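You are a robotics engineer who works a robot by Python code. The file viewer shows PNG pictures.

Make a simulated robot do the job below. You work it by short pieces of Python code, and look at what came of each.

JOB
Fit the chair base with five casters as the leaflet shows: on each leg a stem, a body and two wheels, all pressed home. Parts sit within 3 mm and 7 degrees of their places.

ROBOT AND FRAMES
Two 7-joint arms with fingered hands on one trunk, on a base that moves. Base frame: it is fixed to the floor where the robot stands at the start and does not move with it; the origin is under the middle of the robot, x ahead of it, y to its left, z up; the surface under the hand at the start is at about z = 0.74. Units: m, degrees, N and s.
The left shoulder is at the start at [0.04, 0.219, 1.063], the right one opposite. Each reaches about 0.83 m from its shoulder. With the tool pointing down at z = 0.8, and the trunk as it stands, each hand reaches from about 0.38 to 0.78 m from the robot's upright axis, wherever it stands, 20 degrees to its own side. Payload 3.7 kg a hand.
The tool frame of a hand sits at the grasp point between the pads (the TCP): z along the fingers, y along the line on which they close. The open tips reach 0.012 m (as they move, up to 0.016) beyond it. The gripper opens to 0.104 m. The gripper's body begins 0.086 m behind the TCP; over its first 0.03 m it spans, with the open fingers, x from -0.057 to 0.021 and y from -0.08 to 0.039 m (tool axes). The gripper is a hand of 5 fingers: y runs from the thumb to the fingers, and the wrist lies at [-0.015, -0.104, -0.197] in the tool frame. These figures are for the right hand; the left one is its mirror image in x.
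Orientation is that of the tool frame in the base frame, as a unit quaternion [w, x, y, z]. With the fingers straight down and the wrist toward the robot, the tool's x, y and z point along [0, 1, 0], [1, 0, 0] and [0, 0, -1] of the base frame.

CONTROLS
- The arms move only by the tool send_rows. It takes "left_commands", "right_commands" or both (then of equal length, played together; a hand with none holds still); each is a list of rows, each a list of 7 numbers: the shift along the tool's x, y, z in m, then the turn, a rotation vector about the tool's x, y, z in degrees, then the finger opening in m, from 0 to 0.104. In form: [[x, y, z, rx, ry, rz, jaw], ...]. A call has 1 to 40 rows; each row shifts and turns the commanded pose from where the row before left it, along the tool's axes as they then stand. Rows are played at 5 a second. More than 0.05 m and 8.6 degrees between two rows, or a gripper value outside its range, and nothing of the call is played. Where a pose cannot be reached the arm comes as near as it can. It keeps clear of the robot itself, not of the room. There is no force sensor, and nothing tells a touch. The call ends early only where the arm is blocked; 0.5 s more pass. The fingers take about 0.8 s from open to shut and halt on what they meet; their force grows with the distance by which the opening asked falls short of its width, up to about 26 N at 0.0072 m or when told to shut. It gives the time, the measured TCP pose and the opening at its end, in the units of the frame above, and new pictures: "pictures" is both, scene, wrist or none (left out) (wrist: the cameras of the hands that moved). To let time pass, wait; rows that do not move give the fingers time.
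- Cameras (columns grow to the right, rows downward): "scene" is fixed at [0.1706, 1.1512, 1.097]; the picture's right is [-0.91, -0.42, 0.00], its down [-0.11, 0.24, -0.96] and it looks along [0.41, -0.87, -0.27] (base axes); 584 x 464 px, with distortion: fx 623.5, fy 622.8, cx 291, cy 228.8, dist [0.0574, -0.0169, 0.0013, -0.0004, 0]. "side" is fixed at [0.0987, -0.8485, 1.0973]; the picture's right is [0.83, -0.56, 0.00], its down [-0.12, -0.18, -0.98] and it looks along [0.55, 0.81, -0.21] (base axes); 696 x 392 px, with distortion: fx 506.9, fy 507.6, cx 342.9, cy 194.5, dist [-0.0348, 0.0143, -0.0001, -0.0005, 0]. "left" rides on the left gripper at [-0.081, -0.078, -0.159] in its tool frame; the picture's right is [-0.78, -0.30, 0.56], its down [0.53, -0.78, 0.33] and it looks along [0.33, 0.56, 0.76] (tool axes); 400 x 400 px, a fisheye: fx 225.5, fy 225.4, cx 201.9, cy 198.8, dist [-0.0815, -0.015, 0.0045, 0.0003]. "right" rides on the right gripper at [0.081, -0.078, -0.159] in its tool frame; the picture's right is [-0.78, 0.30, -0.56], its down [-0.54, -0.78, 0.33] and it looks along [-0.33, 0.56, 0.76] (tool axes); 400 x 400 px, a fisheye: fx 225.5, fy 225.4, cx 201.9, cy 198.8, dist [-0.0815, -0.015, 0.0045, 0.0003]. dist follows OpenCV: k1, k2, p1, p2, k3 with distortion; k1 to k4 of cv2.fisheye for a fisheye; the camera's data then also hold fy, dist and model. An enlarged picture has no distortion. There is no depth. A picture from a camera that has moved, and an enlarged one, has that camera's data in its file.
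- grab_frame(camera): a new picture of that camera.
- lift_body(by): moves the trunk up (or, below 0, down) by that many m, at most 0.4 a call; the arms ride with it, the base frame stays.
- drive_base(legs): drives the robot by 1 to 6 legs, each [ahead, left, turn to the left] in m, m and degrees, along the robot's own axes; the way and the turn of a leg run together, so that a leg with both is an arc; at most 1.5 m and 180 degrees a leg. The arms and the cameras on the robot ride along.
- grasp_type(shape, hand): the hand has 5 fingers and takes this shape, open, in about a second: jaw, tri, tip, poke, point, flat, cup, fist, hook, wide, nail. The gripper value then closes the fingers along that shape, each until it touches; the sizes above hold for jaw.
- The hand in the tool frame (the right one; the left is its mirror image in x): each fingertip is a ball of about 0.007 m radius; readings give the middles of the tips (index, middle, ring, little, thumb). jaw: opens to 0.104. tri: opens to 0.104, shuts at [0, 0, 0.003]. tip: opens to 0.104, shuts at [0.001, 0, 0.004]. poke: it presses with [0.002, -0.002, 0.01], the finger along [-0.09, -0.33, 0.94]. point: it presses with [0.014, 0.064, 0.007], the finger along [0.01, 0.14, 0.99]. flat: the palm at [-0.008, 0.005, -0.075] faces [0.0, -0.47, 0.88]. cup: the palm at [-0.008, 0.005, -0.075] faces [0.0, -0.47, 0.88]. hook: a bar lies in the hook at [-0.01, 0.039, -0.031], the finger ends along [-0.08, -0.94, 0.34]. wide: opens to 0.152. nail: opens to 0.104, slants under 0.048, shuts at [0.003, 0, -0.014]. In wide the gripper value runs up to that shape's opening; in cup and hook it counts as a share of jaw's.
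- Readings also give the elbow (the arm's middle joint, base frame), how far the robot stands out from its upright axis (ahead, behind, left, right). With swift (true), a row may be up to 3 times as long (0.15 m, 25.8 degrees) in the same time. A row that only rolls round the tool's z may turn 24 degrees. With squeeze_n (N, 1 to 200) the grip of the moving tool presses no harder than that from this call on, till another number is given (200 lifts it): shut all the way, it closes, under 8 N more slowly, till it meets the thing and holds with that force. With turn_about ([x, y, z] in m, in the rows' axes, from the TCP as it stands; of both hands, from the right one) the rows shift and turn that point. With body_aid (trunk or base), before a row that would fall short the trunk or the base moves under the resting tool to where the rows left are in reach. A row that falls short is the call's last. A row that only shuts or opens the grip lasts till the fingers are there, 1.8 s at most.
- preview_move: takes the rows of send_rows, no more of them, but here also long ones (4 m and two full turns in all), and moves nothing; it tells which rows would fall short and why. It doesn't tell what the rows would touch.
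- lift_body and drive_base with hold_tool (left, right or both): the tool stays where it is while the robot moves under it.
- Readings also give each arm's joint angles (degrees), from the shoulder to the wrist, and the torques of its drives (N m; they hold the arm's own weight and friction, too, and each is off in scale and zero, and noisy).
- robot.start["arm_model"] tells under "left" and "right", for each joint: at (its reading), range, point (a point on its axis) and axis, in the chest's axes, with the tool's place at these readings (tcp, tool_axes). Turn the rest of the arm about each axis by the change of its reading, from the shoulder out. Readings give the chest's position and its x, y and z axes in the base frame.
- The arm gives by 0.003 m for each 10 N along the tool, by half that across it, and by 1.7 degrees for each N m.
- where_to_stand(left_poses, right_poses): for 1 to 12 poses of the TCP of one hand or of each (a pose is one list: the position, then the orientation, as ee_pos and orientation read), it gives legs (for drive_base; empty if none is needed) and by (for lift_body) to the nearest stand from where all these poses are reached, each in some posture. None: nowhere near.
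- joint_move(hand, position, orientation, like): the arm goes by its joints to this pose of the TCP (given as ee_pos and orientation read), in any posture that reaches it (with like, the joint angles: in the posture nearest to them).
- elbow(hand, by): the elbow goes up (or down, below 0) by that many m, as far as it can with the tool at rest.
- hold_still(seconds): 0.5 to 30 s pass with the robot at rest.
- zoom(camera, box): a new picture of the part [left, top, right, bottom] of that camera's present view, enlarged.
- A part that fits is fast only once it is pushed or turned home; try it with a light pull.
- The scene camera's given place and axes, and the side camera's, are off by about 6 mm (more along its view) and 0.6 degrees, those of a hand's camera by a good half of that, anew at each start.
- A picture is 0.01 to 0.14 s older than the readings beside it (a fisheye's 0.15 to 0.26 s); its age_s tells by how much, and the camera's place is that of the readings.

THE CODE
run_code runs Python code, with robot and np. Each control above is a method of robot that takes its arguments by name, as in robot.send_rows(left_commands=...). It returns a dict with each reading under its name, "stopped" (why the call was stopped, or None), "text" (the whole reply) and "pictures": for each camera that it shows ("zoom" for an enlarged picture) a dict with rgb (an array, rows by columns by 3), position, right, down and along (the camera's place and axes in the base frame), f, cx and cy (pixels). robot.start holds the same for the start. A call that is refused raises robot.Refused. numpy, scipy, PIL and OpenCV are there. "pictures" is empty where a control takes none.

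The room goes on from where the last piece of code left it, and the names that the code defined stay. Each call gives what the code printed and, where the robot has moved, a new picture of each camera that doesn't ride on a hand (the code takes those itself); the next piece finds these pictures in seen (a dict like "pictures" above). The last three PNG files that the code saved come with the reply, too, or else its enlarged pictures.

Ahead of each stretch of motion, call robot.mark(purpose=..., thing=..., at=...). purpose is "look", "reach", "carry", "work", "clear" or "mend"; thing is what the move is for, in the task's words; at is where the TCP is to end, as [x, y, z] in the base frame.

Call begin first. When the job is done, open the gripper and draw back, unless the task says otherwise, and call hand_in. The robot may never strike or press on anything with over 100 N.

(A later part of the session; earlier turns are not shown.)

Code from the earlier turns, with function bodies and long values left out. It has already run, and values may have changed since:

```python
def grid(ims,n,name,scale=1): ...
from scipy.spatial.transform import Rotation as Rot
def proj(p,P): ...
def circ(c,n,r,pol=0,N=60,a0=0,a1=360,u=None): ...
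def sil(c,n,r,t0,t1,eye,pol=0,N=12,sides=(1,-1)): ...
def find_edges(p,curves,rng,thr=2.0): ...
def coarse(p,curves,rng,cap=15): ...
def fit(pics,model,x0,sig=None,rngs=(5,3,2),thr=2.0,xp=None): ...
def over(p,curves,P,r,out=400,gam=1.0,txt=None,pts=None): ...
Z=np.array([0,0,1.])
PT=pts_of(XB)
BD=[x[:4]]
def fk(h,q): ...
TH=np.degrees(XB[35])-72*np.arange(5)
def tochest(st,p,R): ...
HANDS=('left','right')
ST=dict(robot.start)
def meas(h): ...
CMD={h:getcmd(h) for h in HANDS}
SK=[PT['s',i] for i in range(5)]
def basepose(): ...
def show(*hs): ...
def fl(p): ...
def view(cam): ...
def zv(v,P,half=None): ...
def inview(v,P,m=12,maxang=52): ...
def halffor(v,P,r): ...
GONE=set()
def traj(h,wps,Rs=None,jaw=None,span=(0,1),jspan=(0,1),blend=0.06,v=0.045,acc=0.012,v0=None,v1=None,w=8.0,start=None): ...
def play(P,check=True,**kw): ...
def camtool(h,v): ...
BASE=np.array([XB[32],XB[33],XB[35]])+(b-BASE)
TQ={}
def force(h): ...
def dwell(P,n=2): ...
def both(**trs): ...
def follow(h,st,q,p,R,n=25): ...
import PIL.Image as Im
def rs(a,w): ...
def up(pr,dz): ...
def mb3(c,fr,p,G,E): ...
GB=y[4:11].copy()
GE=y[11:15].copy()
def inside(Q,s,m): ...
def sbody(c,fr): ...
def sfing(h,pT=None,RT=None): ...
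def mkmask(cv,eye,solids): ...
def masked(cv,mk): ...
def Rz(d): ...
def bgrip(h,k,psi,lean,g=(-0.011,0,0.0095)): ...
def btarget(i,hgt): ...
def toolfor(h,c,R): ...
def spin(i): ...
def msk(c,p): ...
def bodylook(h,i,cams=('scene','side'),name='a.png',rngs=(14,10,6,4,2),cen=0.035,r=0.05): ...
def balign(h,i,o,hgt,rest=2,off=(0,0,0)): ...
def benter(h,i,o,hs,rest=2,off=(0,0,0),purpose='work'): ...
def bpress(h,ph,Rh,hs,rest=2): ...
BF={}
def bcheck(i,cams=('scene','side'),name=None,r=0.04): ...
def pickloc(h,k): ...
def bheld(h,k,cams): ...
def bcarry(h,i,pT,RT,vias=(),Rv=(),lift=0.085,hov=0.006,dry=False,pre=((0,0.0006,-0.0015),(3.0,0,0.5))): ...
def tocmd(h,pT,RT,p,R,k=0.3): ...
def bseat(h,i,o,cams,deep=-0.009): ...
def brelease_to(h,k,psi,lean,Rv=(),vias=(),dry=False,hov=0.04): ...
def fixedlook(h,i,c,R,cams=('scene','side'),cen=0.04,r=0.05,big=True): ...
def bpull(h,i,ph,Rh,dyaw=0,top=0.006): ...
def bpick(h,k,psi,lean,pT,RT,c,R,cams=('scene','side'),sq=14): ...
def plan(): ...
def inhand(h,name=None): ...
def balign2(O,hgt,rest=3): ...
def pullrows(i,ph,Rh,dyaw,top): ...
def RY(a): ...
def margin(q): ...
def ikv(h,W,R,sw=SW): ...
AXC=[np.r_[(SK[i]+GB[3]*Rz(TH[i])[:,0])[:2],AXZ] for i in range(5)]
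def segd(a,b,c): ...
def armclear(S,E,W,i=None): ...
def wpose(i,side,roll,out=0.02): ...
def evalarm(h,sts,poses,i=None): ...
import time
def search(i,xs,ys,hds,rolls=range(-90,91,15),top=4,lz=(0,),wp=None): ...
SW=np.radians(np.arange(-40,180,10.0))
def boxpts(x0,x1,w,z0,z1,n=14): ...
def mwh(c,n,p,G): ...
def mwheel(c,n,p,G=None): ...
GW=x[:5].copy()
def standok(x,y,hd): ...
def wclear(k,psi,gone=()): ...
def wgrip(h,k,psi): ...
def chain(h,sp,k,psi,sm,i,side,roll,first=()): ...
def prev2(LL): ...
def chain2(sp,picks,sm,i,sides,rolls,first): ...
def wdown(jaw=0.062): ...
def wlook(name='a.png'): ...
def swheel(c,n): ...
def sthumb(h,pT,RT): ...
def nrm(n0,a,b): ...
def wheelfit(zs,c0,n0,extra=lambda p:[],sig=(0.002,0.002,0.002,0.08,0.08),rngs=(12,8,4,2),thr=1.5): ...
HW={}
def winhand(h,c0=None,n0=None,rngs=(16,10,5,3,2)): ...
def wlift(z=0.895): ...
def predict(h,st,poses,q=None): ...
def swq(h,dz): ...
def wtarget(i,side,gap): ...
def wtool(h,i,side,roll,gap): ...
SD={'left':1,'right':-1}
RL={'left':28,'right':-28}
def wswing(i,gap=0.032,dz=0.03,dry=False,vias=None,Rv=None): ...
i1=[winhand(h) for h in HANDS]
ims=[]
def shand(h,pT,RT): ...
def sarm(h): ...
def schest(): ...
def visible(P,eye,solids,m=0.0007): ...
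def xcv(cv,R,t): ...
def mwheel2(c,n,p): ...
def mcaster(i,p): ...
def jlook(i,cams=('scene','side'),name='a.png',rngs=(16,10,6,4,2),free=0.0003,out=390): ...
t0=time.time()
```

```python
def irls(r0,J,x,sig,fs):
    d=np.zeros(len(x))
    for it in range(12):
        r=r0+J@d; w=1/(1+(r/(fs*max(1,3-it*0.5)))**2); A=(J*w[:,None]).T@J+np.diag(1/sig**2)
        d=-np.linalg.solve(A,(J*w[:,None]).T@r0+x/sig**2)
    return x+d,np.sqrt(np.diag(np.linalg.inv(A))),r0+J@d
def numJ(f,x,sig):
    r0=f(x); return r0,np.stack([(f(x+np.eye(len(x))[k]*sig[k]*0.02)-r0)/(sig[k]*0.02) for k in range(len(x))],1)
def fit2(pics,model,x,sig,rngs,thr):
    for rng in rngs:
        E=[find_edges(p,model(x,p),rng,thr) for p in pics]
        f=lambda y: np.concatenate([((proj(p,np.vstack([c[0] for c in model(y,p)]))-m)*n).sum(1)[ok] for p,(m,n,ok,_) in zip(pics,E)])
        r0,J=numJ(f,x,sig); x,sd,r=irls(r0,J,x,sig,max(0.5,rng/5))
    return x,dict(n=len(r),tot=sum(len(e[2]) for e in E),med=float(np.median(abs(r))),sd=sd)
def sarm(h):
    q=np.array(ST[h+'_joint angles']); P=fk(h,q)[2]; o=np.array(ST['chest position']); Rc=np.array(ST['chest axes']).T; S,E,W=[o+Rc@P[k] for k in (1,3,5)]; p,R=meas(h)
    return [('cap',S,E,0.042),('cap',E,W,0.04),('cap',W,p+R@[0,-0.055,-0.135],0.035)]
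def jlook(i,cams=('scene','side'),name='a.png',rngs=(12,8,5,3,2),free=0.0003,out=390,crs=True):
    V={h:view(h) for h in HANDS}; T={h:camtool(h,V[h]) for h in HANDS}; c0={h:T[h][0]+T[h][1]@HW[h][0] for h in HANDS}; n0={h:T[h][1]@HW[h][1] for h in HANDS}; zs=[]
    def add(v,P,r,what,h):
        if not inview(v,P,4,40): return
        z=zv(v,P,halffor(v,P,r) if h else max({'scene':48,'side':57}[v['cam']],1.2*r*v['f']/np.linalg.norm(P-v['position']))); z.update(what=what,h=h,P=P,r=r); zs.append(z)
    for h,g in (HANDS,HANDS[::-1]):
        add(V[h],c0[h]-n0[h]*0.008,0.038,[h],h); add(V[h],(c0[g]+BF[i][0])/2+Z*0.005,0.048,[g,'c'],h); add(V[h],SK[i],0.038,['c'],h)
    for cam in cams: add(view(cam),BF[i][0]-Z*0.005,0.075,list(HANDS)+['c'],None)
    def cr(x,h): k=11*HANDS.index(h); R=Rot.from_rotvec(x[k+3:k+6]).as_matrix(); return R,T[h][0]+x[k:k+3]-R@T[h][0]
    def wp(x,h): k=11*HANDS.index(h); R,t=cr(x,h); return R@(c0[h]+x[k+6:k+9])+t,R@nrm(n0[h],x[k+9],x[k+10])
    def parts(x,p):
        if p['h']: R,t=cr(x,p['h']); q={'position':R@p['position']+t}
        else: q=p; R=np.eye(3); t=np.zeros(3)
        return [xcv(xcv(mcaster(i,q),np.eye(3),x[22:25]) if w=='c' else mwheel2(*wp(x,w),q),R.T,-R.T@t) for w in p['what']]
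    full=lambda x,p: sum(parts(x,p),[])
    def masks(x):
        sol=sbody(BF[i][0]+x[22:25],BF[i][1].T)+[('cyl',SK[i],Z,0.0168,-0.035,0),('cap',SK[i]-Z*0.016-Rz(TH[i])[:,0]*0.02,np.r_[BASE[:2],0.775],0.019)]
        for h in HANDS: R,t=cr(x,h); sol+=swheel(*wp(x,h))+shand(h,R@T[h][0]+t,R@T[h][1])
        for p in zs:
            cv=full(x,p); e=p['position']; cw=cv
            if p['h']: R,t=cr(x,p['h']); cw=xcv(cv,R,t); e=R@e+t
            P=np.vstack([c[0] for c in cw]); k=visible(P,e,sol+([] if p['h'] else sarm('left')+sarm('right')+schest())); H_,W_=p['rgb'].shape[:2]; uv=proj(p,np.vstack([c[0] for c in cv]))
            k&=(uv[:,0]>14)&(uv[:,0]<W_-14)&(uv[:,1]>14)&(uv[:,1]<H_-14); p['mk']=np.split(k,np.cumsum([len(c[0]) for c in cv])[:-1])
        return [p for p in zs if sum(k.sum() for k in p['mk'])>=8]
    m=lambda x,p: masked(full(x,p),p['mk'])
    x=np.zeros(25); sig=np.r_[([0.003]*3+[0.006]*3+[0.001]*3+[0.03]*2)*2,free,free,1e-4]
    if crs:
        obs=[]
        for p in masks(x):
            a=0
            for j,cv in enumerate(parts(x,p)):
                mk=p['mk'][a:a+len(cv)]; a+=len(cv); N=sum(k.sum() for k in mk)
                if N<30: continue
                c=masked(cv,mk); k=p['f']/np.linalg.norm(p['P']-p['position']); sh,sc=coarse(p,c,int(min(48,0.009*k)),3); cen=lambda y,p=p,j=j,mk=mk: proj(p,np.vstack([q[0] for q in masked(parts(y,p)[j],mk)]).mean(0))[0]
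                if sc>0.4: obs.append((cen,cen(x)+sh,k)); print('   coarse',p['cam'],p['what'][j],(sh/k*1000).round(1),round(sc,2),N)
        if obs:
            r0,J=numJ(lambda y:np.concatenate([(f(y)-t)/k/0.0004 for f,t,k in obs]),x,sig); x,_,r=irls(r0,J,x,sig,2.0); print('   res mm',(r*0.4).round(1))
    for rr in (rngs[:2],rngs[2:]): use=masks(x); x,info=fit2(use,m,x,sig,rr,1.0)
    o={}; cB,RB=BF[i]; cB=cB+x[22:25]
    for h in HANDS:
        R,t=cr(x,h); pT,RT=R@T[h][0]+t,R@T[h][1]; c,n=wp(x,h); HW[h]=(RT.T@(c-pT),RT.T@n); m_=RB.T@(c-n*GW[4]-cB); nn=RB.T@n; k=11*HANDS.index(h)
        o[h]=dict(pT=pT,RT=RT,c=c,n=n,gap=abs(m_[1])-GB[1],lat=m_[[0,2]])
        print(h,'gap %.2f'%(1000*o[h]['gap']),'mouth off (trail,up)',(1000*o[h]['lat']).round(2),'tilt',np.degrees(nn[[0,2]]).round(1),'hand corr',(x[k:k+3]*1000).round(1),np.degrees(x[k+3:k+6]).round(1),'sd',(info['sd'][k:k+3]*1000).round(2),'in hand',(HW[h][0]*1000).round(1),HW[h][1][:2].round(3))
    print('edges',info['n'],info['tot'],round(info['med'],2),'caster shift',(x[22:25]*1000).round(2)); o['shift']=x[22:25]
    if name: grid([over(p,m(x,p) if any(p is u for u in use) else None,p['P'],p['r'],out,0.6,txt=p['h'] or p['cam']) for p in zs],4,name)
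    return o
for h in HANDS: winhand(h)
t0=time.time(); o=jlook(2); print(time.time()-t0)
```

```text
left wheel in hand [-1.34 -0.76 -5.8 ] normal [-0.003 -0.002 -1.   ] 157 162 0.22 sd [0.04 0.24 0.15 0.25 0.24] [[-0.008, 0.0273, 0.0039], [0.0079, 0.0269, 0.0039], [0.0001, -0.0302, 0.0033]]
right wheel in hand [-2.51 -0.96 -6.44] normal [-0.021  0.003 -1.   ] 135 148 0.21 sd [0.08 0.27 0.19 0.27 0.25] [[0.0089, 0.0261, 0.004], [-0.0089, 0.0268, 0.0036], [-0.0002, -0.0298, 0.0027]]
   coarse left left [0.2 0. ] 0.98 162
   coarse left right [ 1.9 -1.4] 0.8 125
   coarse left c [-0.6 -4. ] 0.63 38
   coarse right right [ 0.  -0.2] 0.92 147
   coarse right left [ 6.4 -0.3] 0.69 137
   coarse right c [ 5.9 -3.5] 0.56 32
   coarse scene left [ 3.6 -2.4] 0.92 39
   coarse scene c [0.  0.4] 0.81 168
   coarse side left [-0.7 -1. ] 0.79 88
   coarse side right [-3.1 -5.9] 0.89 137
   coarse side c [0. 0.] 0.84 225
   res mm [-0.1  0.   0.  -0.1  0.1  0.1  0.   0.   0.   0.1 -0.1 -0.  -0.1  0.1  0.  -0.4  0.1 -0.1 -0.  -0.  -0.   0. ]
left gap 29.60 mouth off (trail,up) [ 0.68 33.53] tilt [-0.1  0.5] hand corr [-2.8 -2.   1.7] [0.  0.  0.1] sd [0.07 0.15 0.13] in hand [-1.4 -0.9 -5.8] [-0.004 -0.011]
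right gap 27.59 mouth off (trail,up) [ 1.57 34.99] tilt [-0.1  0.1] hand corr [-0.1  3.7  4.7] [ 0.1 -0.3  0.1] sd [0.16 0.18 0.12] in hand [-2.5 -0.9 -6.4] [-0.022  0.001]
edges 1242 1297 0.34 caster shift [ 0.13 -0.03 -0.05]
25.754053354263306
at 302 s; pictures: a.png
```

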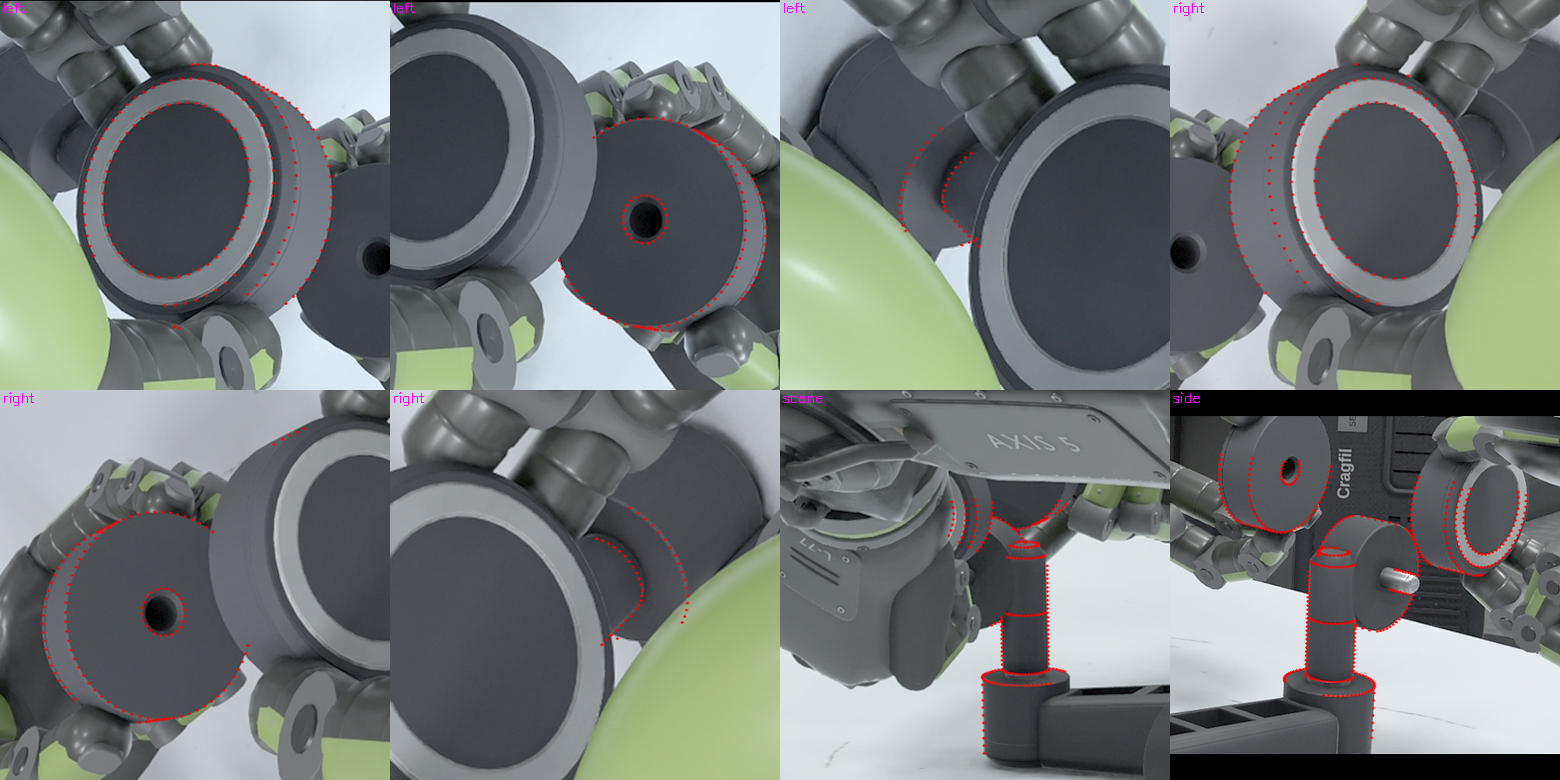

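```python
def wcmd(h,i,o,gap,k=0.3): return tocmd(h,o[h]['pT'],o[h]['RT'],*wtool(h,i,SD[h],RL[h],gap),k=k)
def wapproach(i,o,gap=0.018,rest=3):
    T={}
    for h in HANDS:
        p,R=wcmd(h,i,o,gap); a=BF[i][1][:,1]*SD[h]; T[h]=(0,traj(h,[p+a*0.005+Z*0.002,p],R,span=(0,0.6),blend=0.004,acc=0.005,v1=0.0015))
    robot.mark(purpose='carry',thing='wheel',at=fl(p)); play(dwell(both(**T),rest)); show()
wapproach(2,o); o=jlook(2)
```

```text
NOTE ["left joints allow a turn about the tool's z of: [80.0, -20.0]", "right joints allow a turn about the tool's z of: [20.0, -50.0]"]
left p [ 0.8642 -0.1359  0.8121] p-cmd mm [1.3 0.8 0.5] rot [0.21 0.08 0.11] gap 0.042 q [63.9, 23.2, -67.7, 49.2, 120.0, -49.7, 74.4] elb [0.5035, 0.134, 0.9392]
right p [ 0.8716 -0.2186  0.8136] p-cmd mm [ 1.2 -0.  -0.3] rot [0.04 0.05 0.06] gap 0.0403 q [74.7, 24.0, -91.8, 44.4, -34.9, 49.3, -115.6] elb [0.5618, -0.5209, 0.9859]
t 303.4 base [ 0.2186 -0.2113  3.5488] [0.2138, -0.2069, 3.2] chest z 1.0647 out [0.698, 0.396, 0.401, 0.392]
   coarse left left [0. 0.] 0.97 162
   coarse left right [0.8 1.4] 0.95 86
   coarse left c [-0.8 -1.4] 0.96 36
   coarse right right [ 0.  -0.2] 0.91 148
   coarse right left [ 4.6 -2.9] 0.87 89
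   coarse right c [ 4.6 -4.3] 0.91 44
   coarse scene left [ 1.6 -1.2] 0.85 32
   coarse scene c [ 0.4 -0.4] 0.79 84
   coarse side left [ 1.  -0.3] 0.87 74
   coarse side right [-2.8 -4.8] 0.89 147
   coarse side c [0. 0.] 0.78 179
   res mm [ 0.   0.   0.1 -0.  -0.1  0.   0.   0.  -0.  -0.  -0.1  0.1 -0.  -0.  -0.3  0.4 -0.1  0.1 -0.   0.   0.1  0. ]
left gap 18.02 mouth off (trail,up) [ 1.38 -0.35] tilt [-0.  -0.1] hand corr [-0.7 -2.   0.8] [-0.3 -0.1  0.2] sd [0.08 0.18 0.14] in hand [-1.4 -0.9 -5.8] [-0.004 -0.009]
right gap 18.11 mouth off (trail,up) [-0.38 -0.26] tilt [ 0.2 -0. ] hand corr [-0.8  2.9  4.3] [-0.3 -0.1  0.2] sd [0.12 0.18 0.12] in hand [-2.5 -1.  -6.6] [-0.022  0.004]
edges 1011 1056 0.29 caster shift [ 0.08 -0.13 -0.02]
at 303 s; pictures: scene, side, a.png
```

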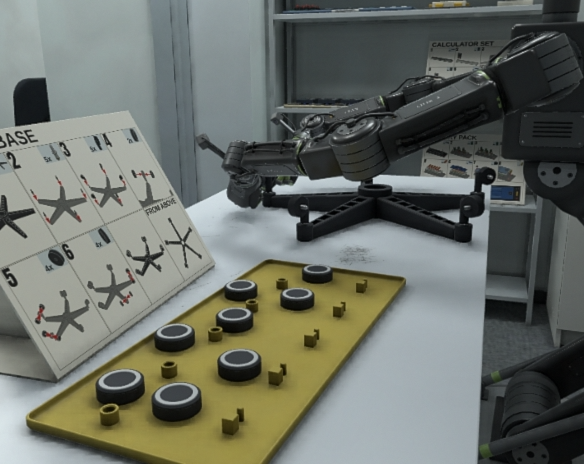

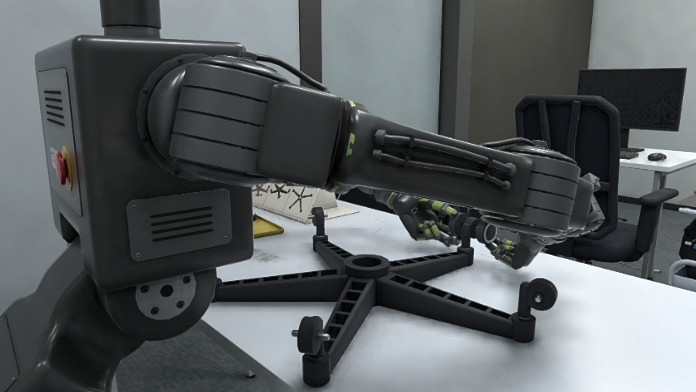

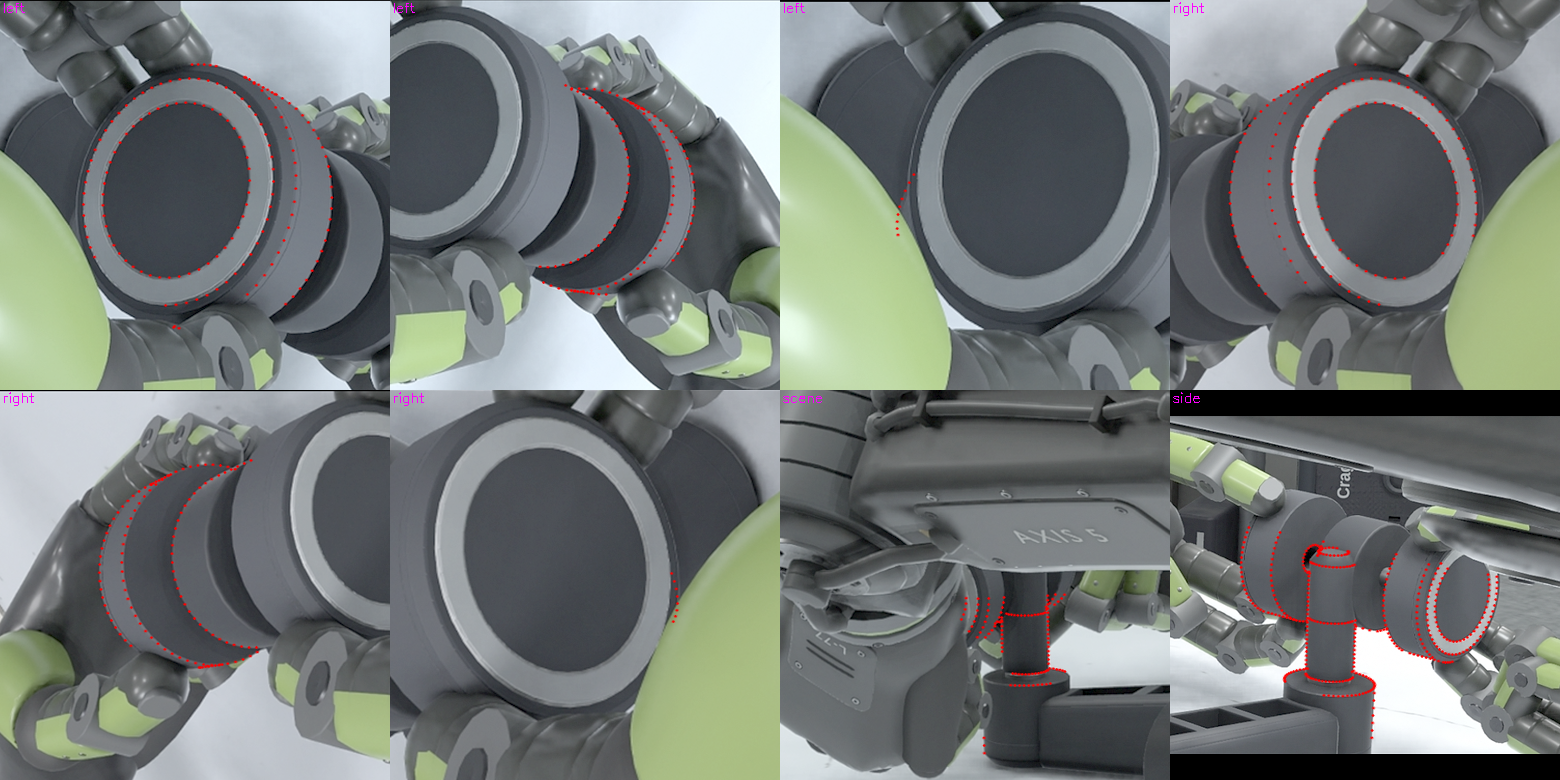

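```python
def wset(i,o):
    global WH,WA
    WH={h:wcmd(h,i,o,0.0) for h in HANDS}; WA={h:BF[i][1][:,1]*SD[h] for h in HANDS}
    for h in HANDS: TQ[h]=np.array(ST[h+'_joint torques'])
def wgo(gaps,rest=1,jaw=0.0,purpose='work',**kw):
    robot.mark(purpose=purpose,thing='wheel',at=fl(WH['right'][0]+WA['right']*max(gaps[-1],0)))
    play(dwell({h:[(WH[h][0]+WA[h]*g,WH[h][1],jaw) for g in gaps] for h in HANDS},rest),**kw)
    lag={h:float((meas(h)[0]-CMD[h][0])@WA[h]) for h in HANDS}
    for h in HANDS: print(h,'lag %.1f'%(1000*lag[h]),'p-cmd',((meas(h)[0]-CMD[h][0])*1000).round(1),'force',force(h),'gap',ST[h+'_finger_gap'])
    return lag
wset(2,o); lag=wgo([0.0165,0.014,0.011,0.008],0)
if max(lag.values())<0.003:
    lag=wgo([0.0045,0.001,-0.002,-0.005],2)
o=jlook(2)
```

```text
NOTE ["left joints allow a turn about the tool's z of: [80.0, -20.0]", "right joints allow a turn about the tool's z of: [20.0, -50.0]"]
left lag 1.1 p-cmd [0.9 1.2 0.7] force [-2.6  2.  -0. ] gap 0.042
right lag -1.9 p-cmd [0.4 2.  0. ] force [ 0.8  1.3 -1.6] gap 0.0402
NOTE ["left joints allow a turn about the tool's z of: [80.0, -20.0]", "right joints allow a turn about the tool's z of: [20.0, -50.0]"]
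left lag 5.3 p-cmd [ 1.8  5.4 -2.2] force [-8.2 10.6  0.9] gap 0.0421
right lag 2.1 p-cmd [ 1.3 -2.  -0.6] force [-3.2 -8.8 -0.3] gap 0.0413
   coarse left left [-0.8  0.2] 0.96 159
   coarse left right [ 1.4 -0.8] 0.95 62
   coarse right right [0.6 0. ] 0.9 147
   coarse right left [ 6.2 -0.3] 0.83 72
   coarse scene left [ 4. -2.] 0.87 37
   coarse scene c [-0.8  0.4] 0.73 64
   coarse side left [ 0.  -0.3] 0.86 41
   coarse side right [-1.7 -4.5] 0.9 151
   coarse side c [ 0.3 -0.3] 0.82 163
   res mm [ 0.2  0.1 -0.  -0.  -0.  -0.  -0.1  0.  -0.   0.1  0.5 -0.4  0.   0.1  0.  -0.1 -0.2  0.3]
left gap 0.53 mouth off (trail,up) [-0.02 -0.05] tilt [-0.   0.9] hand corr [-2.5 -3.   2.5] [ 0.7 -0.2 -0.2] sd [0.08 0.2  0.12] in hand [-0.6 -0.7 -6.2] [-0.002 -0.011]
right gap 0.41 mouth off (trail,up) [ 0.24 -0.16] tilt [0.6 0.8] hand corr [-0.5  1.9  5.1] [-0.2  0.   0.2] sd [0.1  0.22 0.14] in hand [-3.1 -0.9 -6.8] [-0.008  0.   ]
edges 917 984 0.34 caster shift [0.5  0.16 0.01]
at 306 s; pictures: scene, side, a.png
```

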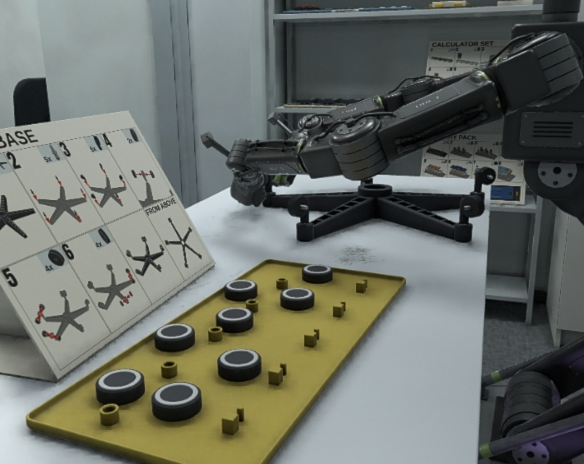

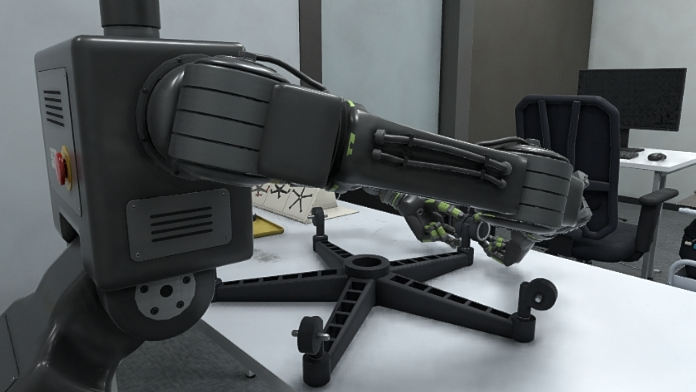

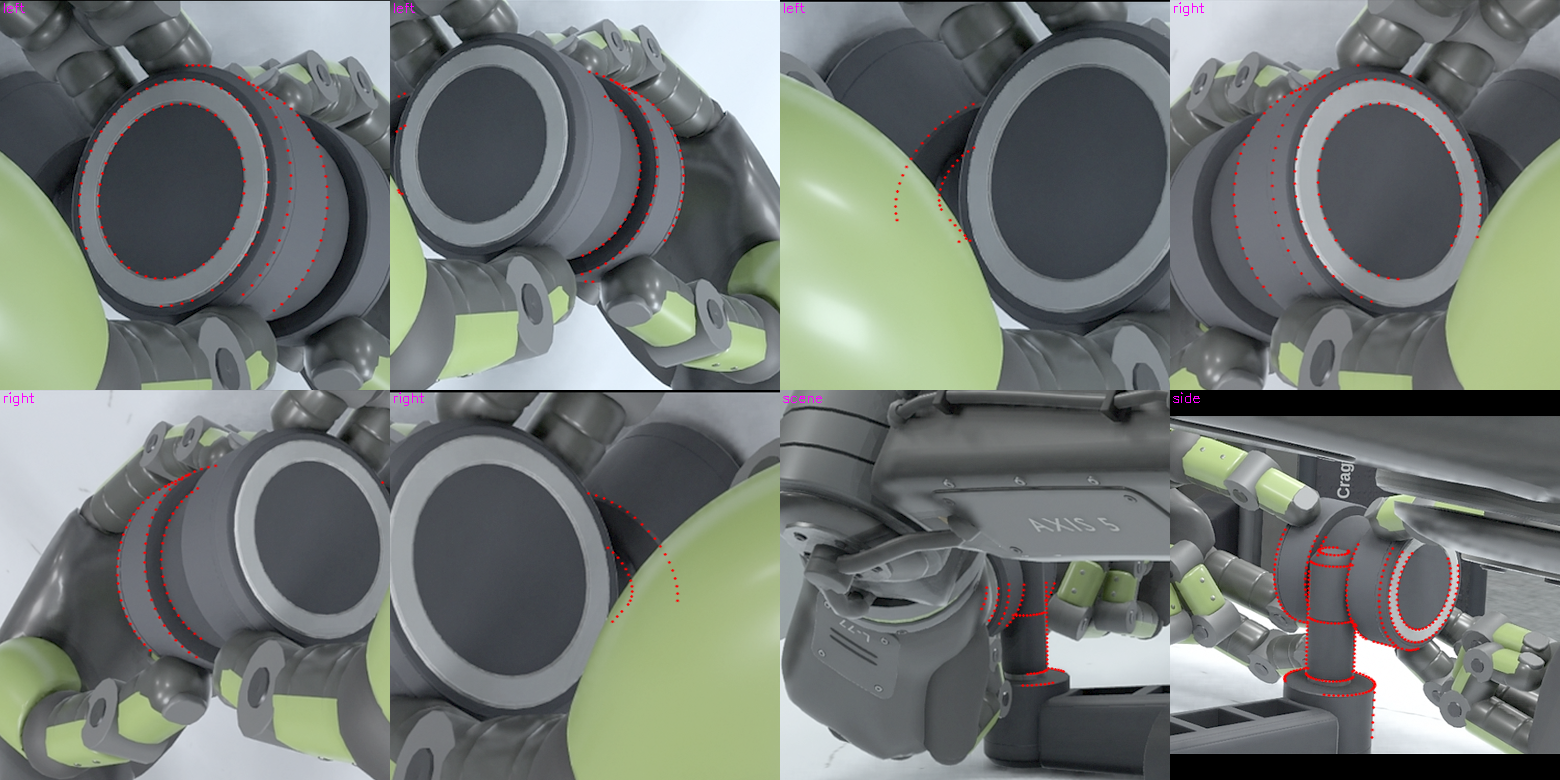

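```python
wgo([-0.008,-0.010],1)
wgo([-0.005,0.0,0.003,0.0048],2)
o=jlook(2)
```

```text
NOTE ["left joints allow a turn about the tool's z of: [80.0, -20.0]", "right joints allow a turn about the tool's z of: [20.0, -50.0]"]
left lag 10.0 p-cmd [ 1.9 10.1 -2.4] force [-11.2  18.    1.9] gap 0.042
right lag 7.2 p-cmd [ 3.1 -7.  -1. ] force [ -9.  -19.8   2.8] gap 0.0419
NOTE ["left joints allow a turn about the tool's z of: [80.0, -20.0]", "right joints allow a turn about the tool's z of: [20.0, -50.0]"]
left lag -2.5 p-cmd [ 0.5 -2.4 -0.4] force [ 0.2 -3.5 -2.2] gap 0.0408
right lag -4.7 p-cmd [0.2 4.8 1. ] force [ 4.5  8.6 -3.6] gap 0.041
   coarse left left [ 0.6 -0.8] 0.97 155
   coarse left right [ 1.1 -0.6] 0.94 65
   coarse right right [-0.4 -0.2] 0.88 146
   coarse right left [ 4.5 -2.3] 0.77 68
   coarse scene left [ 2.  -2.8] 0.87 34
   coarse scene c [-1.6  0.4] 0.81 54
   coarse side left [ 1.4 -2.1] 0.83 42
   coarse side right [-2.4 -5.5] 0.89 138
   coarse side c [-0.3 -0.3] 0.81 159
   res mm [ 0.1  0.2 -0.1  0.   0.1 -0.  -0.1  0.1 -0.1  0.   1.4 -0.4 -0.1  0.3  0.1 -0.2  0.2  0.3]
left gap 0.41 mouth off (trail,up) [ 0.04 -0.05] tilt [0.4 0.8] hand corr [-1.8 -2.2  3.1] [ 0.7  0.2 -0.1] sd [0.08 0.19 0.12] in hand [-1.3  0.1 -5.2] [-0.005 -0.01 ]
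right gap 0.54 mouth off (trail,up) [-0.02 -0.  ] tilt [0.  0.7] hand corr [-0.8  2.3  5.3] [-0.3  0.5  0.3] sd [0.1  0.2  0.13] in hand [-2.9 -0.9 -6.4] [-0.014 -0.009]
edges 908 959 0.31 caster shift [0.32 0.31 0.05]
at 308 s; pictures: scene, side, a.png
```

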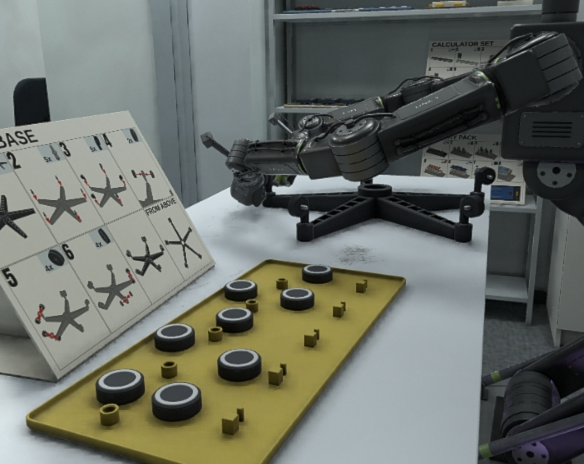

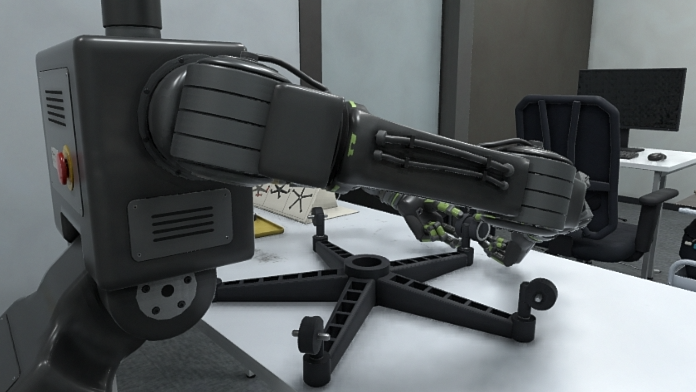

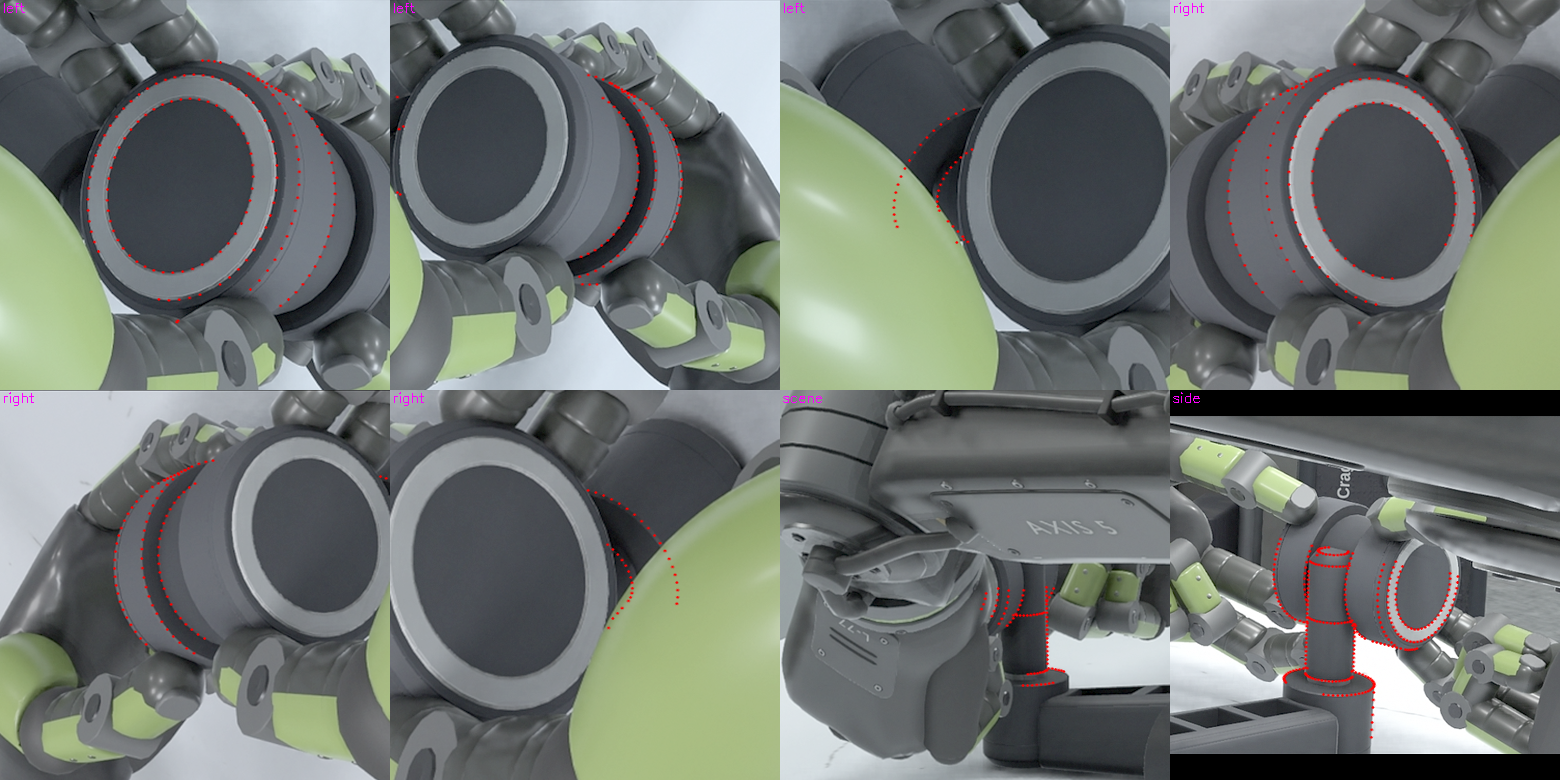

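```python
def wclear(k,psi,gone=()):
    c=PT['w',k][:2]; y=Rz(psi)[:2,0]; x=Rz(psi)[:2,1]; cl=1
    for n_,(X,Y,r) in enumerate([(0.009,0.038,0.009),(-0.009,0.038,0.009),(0,-0.038,0.009),(0.009,0.046,0.0095),(-0.009,0.046,0.0095),(0,-0.044,0.0105)]):
        P=c+X*x+Y*y
        for j in range(10):
            if j!=k and j not in gone and ('w',j) not in GONE: cl=min(cl,np.linalg.norm(P-PT['w',j][:2])-0.025-r)
        for j in range(5):
            cl=min(cl,np.linalg.norm(P-PT['t',j][:2])-0.008-r)
            if n_<3: cl=min(cl,np.linalg.norm(P-BD[j][:2])-0.009-r,np.linalg.norm(P-BD[j][:2]+[0,0.0205])-0.005-r)
        if n_<3: cl=min(cl,0.644-0.01*(P[1]-0.3)-P[0]-0.005,P[1]-0.225-0.005)
    return cl
for k in (1,2,3,4,5,7,8,9): print(k,[ps for ps in range(-120,141,5) if wclear(k,ps)>=0.005])
print('w4 after w3',[ps for ps in range(-120,141,5) if wclear(4,ps,(3,))>=0.005],'w8 after w9',[ps for ps in range(-120,141,5) if wclear(8,ps,(9,))>=0.005],'w9 after w8',[ps for ps in range(-120,141,5) if wclear(9,ps,(8,))>=0.005])
```

```text
1 [-30, -25, -20, -15, -10, -5, 0, 5, 10, 15, 20, 25, 30, 35, 40, 135, 140]
2 [-110, -105, -100, -95, -90, -85, -80, -75, 75, 80, 85, 90, 95, 100, 105]
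3 [-120, -115, -110, -105, -100, -95, -90, -85, -80, -75, -70, -65, -60, -55, -50, -45, -40, -35, -30, -25, -20, -15, -10, -5, 0, 5, 10, 15, 20, 25, 45, 65, 70, 75, 80, 85, 90, 95, 100, 105, 110, 115, 120, 125, 130, 135, 140]
4 [-50, -45, -40, -35, -30, -25, -20, -15, -10, -5, 0, 5, 10, 15, 20, 25, 30, 35, 40, 45, 130, 135, 140]
5 [-105, -100, -95, -90, -85, -80, -75, -70, 70, 75, 80, 85, 90, 95, 100, 105, 110, 115, 120, 125]
7 [-120, -115, -110, -105, -100, -95, -90, -85, -80, -75, -70, -65, -60, -55, -50, -45, -40, 35, 40, 45, 50, 55, 60, 65, 70, 75, 80, 85, 90, 95, 100, 105, 110, 115, 120, 125, 130]
8 [-35, 30, 35, 40]
9 [-120, -115, -110, -105, -100, -95, -90, -85, -80, -75, -70, -65, -60, -55, -50, -45, 70, 75, 80, 85, 90, 95, 100, 105, 110, 115, 120, 125, 130, 135, 140]
w4 after w3 [-50, -45, -40, -35, -30, -25, -20, -15, -10, -5, 0, 5, 10, 15, 20, 25, 30, 35, 40, 45, 130, 135, 140] w8 after w9 [-35, -30, -25, 0, 5, 25, 30, 35, 40] w9 after w8 [-120, -115, -110, -105, -100, -95, -90, -85, -80, -75, -70, -65, -60, -55, -50, -45, -40, -35, -30, -25, -20, -15, -10, -5, 0, 5, 10, 15, 20, 70, 75, 80, 85, 90, 95, 100, 105, 110, 115, 120, 125, 130, 135, 140]
at 308 s; pictures: none, as the robot has not moved
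```

```python
def firstoff(i):
    return {h:[(CMD[h][0]+WA[h]*0.03,CMD[h][1]),(CMD[h][0]+WA[h]*0.04+Z*0.08,CMD[h][1])] for h in HANDS}
def plancheck(sp,picks,sm,i,sides,rolls,first,verbose=True):
    print('ABCDE'[i],sp,sm,rolls,'preview:',chain2(sp,picks,sm,i,sides,rolls,first))
    for h in HANDS:
        q=np.array(ST[h+'_joint angles']); out=[]; g=wgrip(h,*picks[h]); s,r=sides[h],rolls[h]
        for st,L in ((tuple(basepose()),first[h]),(sp,[up(g,0.13),g,up(g,0.13)]),(sm,[up(wpose(i,s,r,0.075),0.07),wpose(i,s,r,0.045),wpose(i,s,r,0.012)])):
            for p,R in L:
                st4=(*st,0.003); q,e=follow(h,st4,q,p,R); _,_,RR,o_=tochest(st4,p,R); P=fk(h,q)[2]; E=RR@P[3]+o_; S=RR@P[1]+o_; W=RR@P[5]+o_
                out.append((q.round(0),e,E,armclear(S,E,W),margin(q)))
        for k in (len(first[h])+1,-2,-1): q,e,E,cl,mg=out[k]; print('    ',h,q,'err %.3f'%e,'elb',E.round(2),'clear %.3f'%cl,'margin %.0f'%mg)
PK={'right':(1,32),'left':(7,62)}
for sm in [(0.18,-0.06,48),(0.19,-0.09,52),(0.17,-0.03,45)]:
    plancheck(sm,PK,sm,1,{'left':1,'right':-1},{'left':15,'right':-35},firstoff(2))
plancheck((0.15,0.02,45),PK,(0.215,-0.2,52),1,{'left':1,'right':-1},{'left':15,'right':-35},firstoff(2))
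```

```text
B (0.18, -0.06, 48) (0.18, -0.06, 48) {'left': 15, 'right': -35} preview: ["left hand would fall short: row 6, 7, 8 (row 6: the arm would meet the robot's body; short by 0.005 m and 1.0 degrees; another posture of the arm reaches the last pose; with body_aid the robot looks for a place"]
     left [  85.   22. -103.   56.   61.  -53.   63.] err 0.000 elb [0.17 0.41 1.03] clear 0.171 margin 44
     left [ 17.  -8. -56. 107.   2. -69. 171.] err 0.000 elb [0.16 0.15 0.77] clear -0.037 margin 1
     left [ 19. -13. -55. 100.   1. -67. 171.] err 0.000 elb [0.18 0.14 0.78] clear -0.026 margin 1
     right [ 112.    4. -138.  107. -118.   59.  -49.] err 0.000 elb [0.58 0.04 1.17] clear 0.170 margin 9
     right [  84.   60. -118.   62.  -15.   80. -160.] err 0.000 elb [ 0.68 -0.23  1.04] clear 0.062 margin 12
     right [  86.   63. -118.   73.  -16.   73. -158.] err 0.000 elb [ 0.68 -0.24  1.04] clear 0.072 margin 14
B (0.19, -0.09, 52) (0.19, -0.09, 52) {'left': 15, 'right': -35} preview: ok
     left [  83.   14. -102.   40.   68.  -49.   50.] err 0.000 elb [0.19 0.36 1.02] clear 0.171 margin 37
     left [ 21.  -5. -56. 107.   9. -68. 170.] err 0.000 elb [0.15 0.14 0.78] clear -0.032 margin 2
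     left [ 23. -10. -56. 100.   8. -66. 170.] err 0.000 elb [0.18 0.14 0.79] clear -0.022 margin 2
     right [ 112.    4. -139.  104. -115.   59.  -49.] err 0.000 elb [0.58 0.04 1.17] clear 0.170 margin 8
     right [  85.   64. -119.   67.  -14.   75. -159.] err 0.000 elb [ 0.7  -0.24  1.04] clear 0.060 margin 13
     right [  87.   66. -120.   77.  -15.   68. -157.] err 0.000 elb [ 0.7  -0.25  1.05] clear 0.071 margin 15
B (0.17, -0.03, 45) (0.17, -0.03, 45) {'left': 15, 'right': -35} preview: ["left hand would fall short: row 6, 7, 8 (row 6: the arm would meet the robot's body; short by 0.02 m and 5.0 degrees; another posture of the arm reaches the last pose; with body_aid the robot looks for a place "]
     left [  86.   27. -104.   66.   57.  -57.   72.] err 0.000 elb [0.16 0.45 1.04] clear 0.171 margin 43
     left [ 13. -12. -55. 106.  -4. -70. 171.] err 0.000 elb [0.16 0.15 0.77] clear -0.038 margin 1
     left [ 16. -17. -54.  99.  -5. -67. 171.] err 0.000 elb [0.18 0.14 0.78] clear -0.027 margin 1
     right [ 112.    6. -137.  110. -122.   60.  -49.] err 0.000 elb [0.58 0.04 1.17] clear 0.170 margin 10
     right [  83.   57. -118.   58.  -15.   84. -162.] err 0.000 elb [ 0.67 -0.21  1.03] clear 0.063 margin 10
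     right [  85.   61. -118.   69.  -16.   77. -159.] err 0.000 elb [ 0.66 -0.23  1.04] clear 0.074 margin 13
B (0.15, 0.02, 45) (0.215, -0.2, 52) {'left': 15, 'right': -35} preview: ok
     left [  87.   24. -106.   72.   55.  -61.   81.] err 0.000 elb [0.16 0.49 1.04] clear 0.171 margin 41
     left [ 30.  10. -51. 108.  27. -62. 167.] err 0.000 elb [0.14 0.12 0.8 ] clear -0.008 margin 5
     left [ 32.   5. -52. 101.  26. -61. 167.] err 0.000 elb [0.17 0.12 0.8 ] clear -0.003 margin 5
     right [ 111.   17. -137.  120. -130.   64.  -50.] err 0.000 elb [0.6  0.04 1.16] clear 0.160 margin 10
     right [  80.   50. -108.   60.  -17.   70. -150.] err 0.000 elb [ 0.73 -0.28  1.02] clear 0.052 margin 22
     right [  81.   51. -109.   69.  -18.   64. -148.] err 0.000 elb [ 0.73 -0.28  1.02] clear 0.063 margin 24
at 308 s; pictures: scene, side
```

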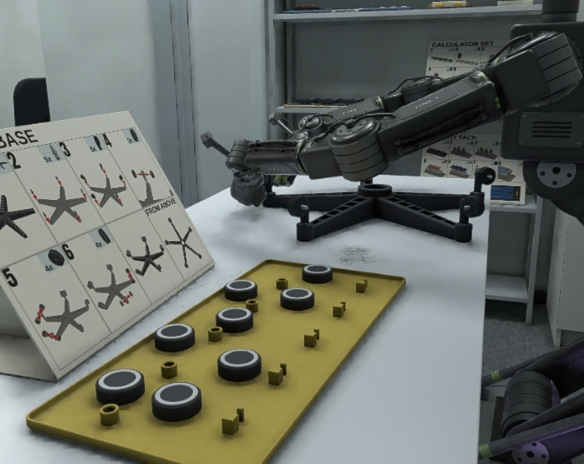

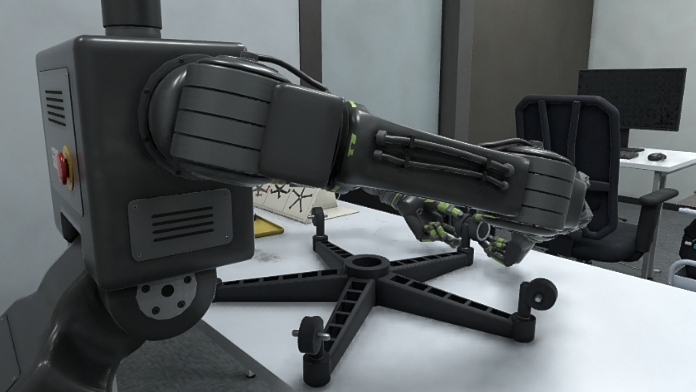

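```python
def table(h,st,i,side,rolls,sws=(20,40,60,80,100,120)):
    sw=np.radians(np.array(sws,float)); ikv.__defaults__=(sw,)
    for r in rolls:
        m,cl,q,Ew=evalarm(h,[(*st,0)],[wpose(i,side,r,0.05),wpose(i,side,r,0.012)])
        print(h,'roll',r,' | '.join('sw%d m%d/%d c%d j6 %d j7 %d'%(s,m[0,a,0],m[0,a,1],cl[0,a]*1000,q[0,a,0,5],q[0,a,0,6]) for a,s in enumerate(sws)))
    ikv.__defaults__=(SW,)
for st in [(0.19,-0.09,52),(0.215,-0.2,52)]:
    print(st); table('left',st,1,1,range(-45,91,15),(20,45,70,95)); table('right',st,1,-1,(-45,-30,-15),(45,70,95,120))
```

```text
(0.19, -0.09, 52)
left roll -45 sw20 m0/17 c-16 j6 -62 j7 -171 | sw45 m8/26 c29 j6 -45 j7 -163 | sw70 m12/30 c101 j6 -27 j7 -159 | sw95 m-1/28 c114 j6 -10 j7 -173
left roll -30 sw20 m-1/16 c-18 j6 -64 j7 -173 | sw45 m11/25 c29 j6 -49 j7 -160 | sw70 m24/29 c105 j6 -32 j7 -147 | sw95 m27/27 c127 j6 -15 j7 -127
left roll -15 sw20 m-5/15 c-20 j6 -65 j7 -177 | sw45 m12/24 c28 j6 -53 j7 -159 | sw70 m28/27 c106 j6 -39 j7 -141 | sw95 m25/18 c134 j6 -26 j7 -115
left roll 0 sw20 m-6/6 c-24 j6 -66 j7 178 | sw45 m10/12 c26 j6 -57 j7 -161 | sw70 m26/13 c105 j6 -47 j7 -139 | sw95 m23/8 c129 j6 -37 j7 -114
left roll 15 sw20 m-2/-6 c-28 j6 -65 j7 174 | sw45 m8/-1 c21 j6 -61 j7 -163 | sw70 m24/0 c101 j6 -55 j7 -141 | sw95 m20/0 c102 j6 -48 j7 -117
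left roll 30 sw20 m1/-12 c-32 j6 -63 j7 170 | sw45 m4/-15 c16 j6 -63 j7 -167 | sw70 m22/-11 c75 j6 -62 j7 -145 | sw95 m17/-8 c75 j6 -59 j7 -123
left roll 45 sw20 m4/1 c-36 j6 -59 j7 167 | sw45 m0/-3 c11 j6 -64 j7 -171 | sw70 m20/-10 c49 j6 -67 j7 -150 | sw95 m14/-15 c49 j6 -68 j7 -129
left roll 60 sw20 m7/15 c-39 j6 -55 j7 164 | sw45 m-4/9 c5 j6 -64 j7 -175 | sw70 m15/1 c26 j6 -71 j7 -156 | sw95 m12/-9 c26 j6 -75 j7 -136
left roll 75 sw20 m7/16 c-42 j6 -50 j7 164 | sw45 m-7/19 c0 j6 -63 j7 -179 | sw70 m8/12 c13 j6 -74 j7 -162 | sw95 m11/0 c13 j6 -81 j7 -145
left roll 90 sw20 m5/16 c-44 j6 -45 j7 166 | sw45 m-6/19 c-4 j6 -61 j7 178 | sw70 m2/17 c14 j6 -74 j7 -168 | sw95 m10/10 c14 j6 -84 j7 -153
right roll -45 sw45 m14/14 c26 j6 -96 j7 44 | sw70 m26/24 c26 j6 -82 j7 37 | sw95 m14/14 c34 j6 -71 j7 25 | sw120 m-9/0 c43 j6 -66 j7 9
right roll -30 sw45 m8/8 c43 j6 -102 j7 58 | sw70 m21/21 c45 j6 -88 j7 52 | sw95 m21/29 c56 j6 -76 j7 41 | sw120 m-2/16 c68 j6 -69 j7 26
right roll -15 sw45 m1/1 c60 j6 -110 j7 70 | sw70 m14/14 c63 j6 -95 j7 65 | sw95 m24/24 c76 j6 -83 j7 56 | sw120 m3/19 c91 j6 -75 j7 42
(0.215, -0.2, 52)
left roll -45 sw20 m-5/23 c-7 j6 -71 j7 176 | sw45 m-7/34 c36 j6 -54 j7 179 | sw70 m-4/40 c105 j6 -38 j7 175 | sw95 m16/40 c114 j6 -24 j7 154
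left roll -30 sw20 m-1/23 c-11 j6 -71 j7 172 | sw45 m-7/34 c35 j6 -54 j7 -179 | sw70 m-4/41 c108 j6 -36 j7 -176 | sw95 m-5/40 c127 j6 -18 j7 175
left roll -15 sw20 m3/22 c-16 j6 -70 j7 168 | sw45 m-7/34 c32 j6 -54 j7 -179 | sw70 m4/40 c108 j6 -37 j7 -167 | sw95 m18/40 c134 j6 -19 j7 -153
left roll 0 sw20 m8/20 c-22 j6 -67 j7 163 | sw45 m-7/27 c27 j6 -55 j7 -179 | sw70 m10/30 c105 j6 -41 j7 -160 | sw95 m35/22 c129 j6 -27 j7 -136
left roll 15 sw20 m13/7 c-28 j6 -64 j7 158 | sw45 m-7/12 c21 j6 -55 j7 179 | sw70 m13/12 c100 j6 -45 j7 -157 | sw95 m35/4 c102 j6 -36 j7 -130
left roll 30 sw20 m17/-5 c-34 j6 -59 j7 154 | sw45 m-5/-3 c15 j6 -55 j7 177 | sw70 m14/-4 c75 j6 -50 j7 -157 | sw95 m33/-8 c75 j6 -46 j7 -131
left roll 45 sw20 m21/-15 c-39 j6 -53 j7 150 | sw45 m-3/-13 c8 j6 -54 j7 175 | sw70 m12/-13 c49 j6 -54 j7 -159 | sw95 m33/-14 c49 j6 -55 j7 -134
left roll 60 sw20 m22/-1 c-43 j6 -45 j7 149 | sw45 m-2/2 c3 j6 -51 j7 174 | sw70 m9/0 c26 j6 -58 j7 -162 | sw95 m31/-3 c26 j6 -63 j7 -139
left roll 75 sw20 m20/15 c-45 j6 -37 j7 151 | sw45 m-2/19 c-2 j6 -49 j7 174 | sw70 m5/15 c13 j6 -59 j7 -165 | sw95 m25/7 c13 j6 -68 j7 -146
left roll 90 sw20 m13/25 c-47 j6 -30 j7 158 | sw45 m-4/33 c-7 j6 -46 j7 176 | sw70 m2/29 c14 j6 -60 j7 -168 | sw95 m18/19 c14 j6 -72 j7 -152
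right roll -45 sw45 m24/24 c16 j6 -86 j7 47 | sw70 m35/28 c18 j6 -72 j7 40 | sw95 m11/17 c28 j6 -63 j7 28 | sw120 m-15/4 c39 j6 -59 j7 12
right roll -30 sw45 m17/17 c34 j6 -93 j7 61 | sw70 m29/29 c38 j6 -79 j7 55 | sw95 m17/33 c50 j6 -69 j7 45 | sw120 m-7/21 c63 j6 -64 j7 31
right roll -15 sw45 m9/9 c52 j6 -101 j7 72 | sw70 m20/20 c57 j6 -88 j7 68 | sw95 m22/29 c70 j6 -78 j7 59 | sw120 m-1/23 c85 j6 -72 j7 47
at 308 s; pictures: none, as the robot has not moved
```

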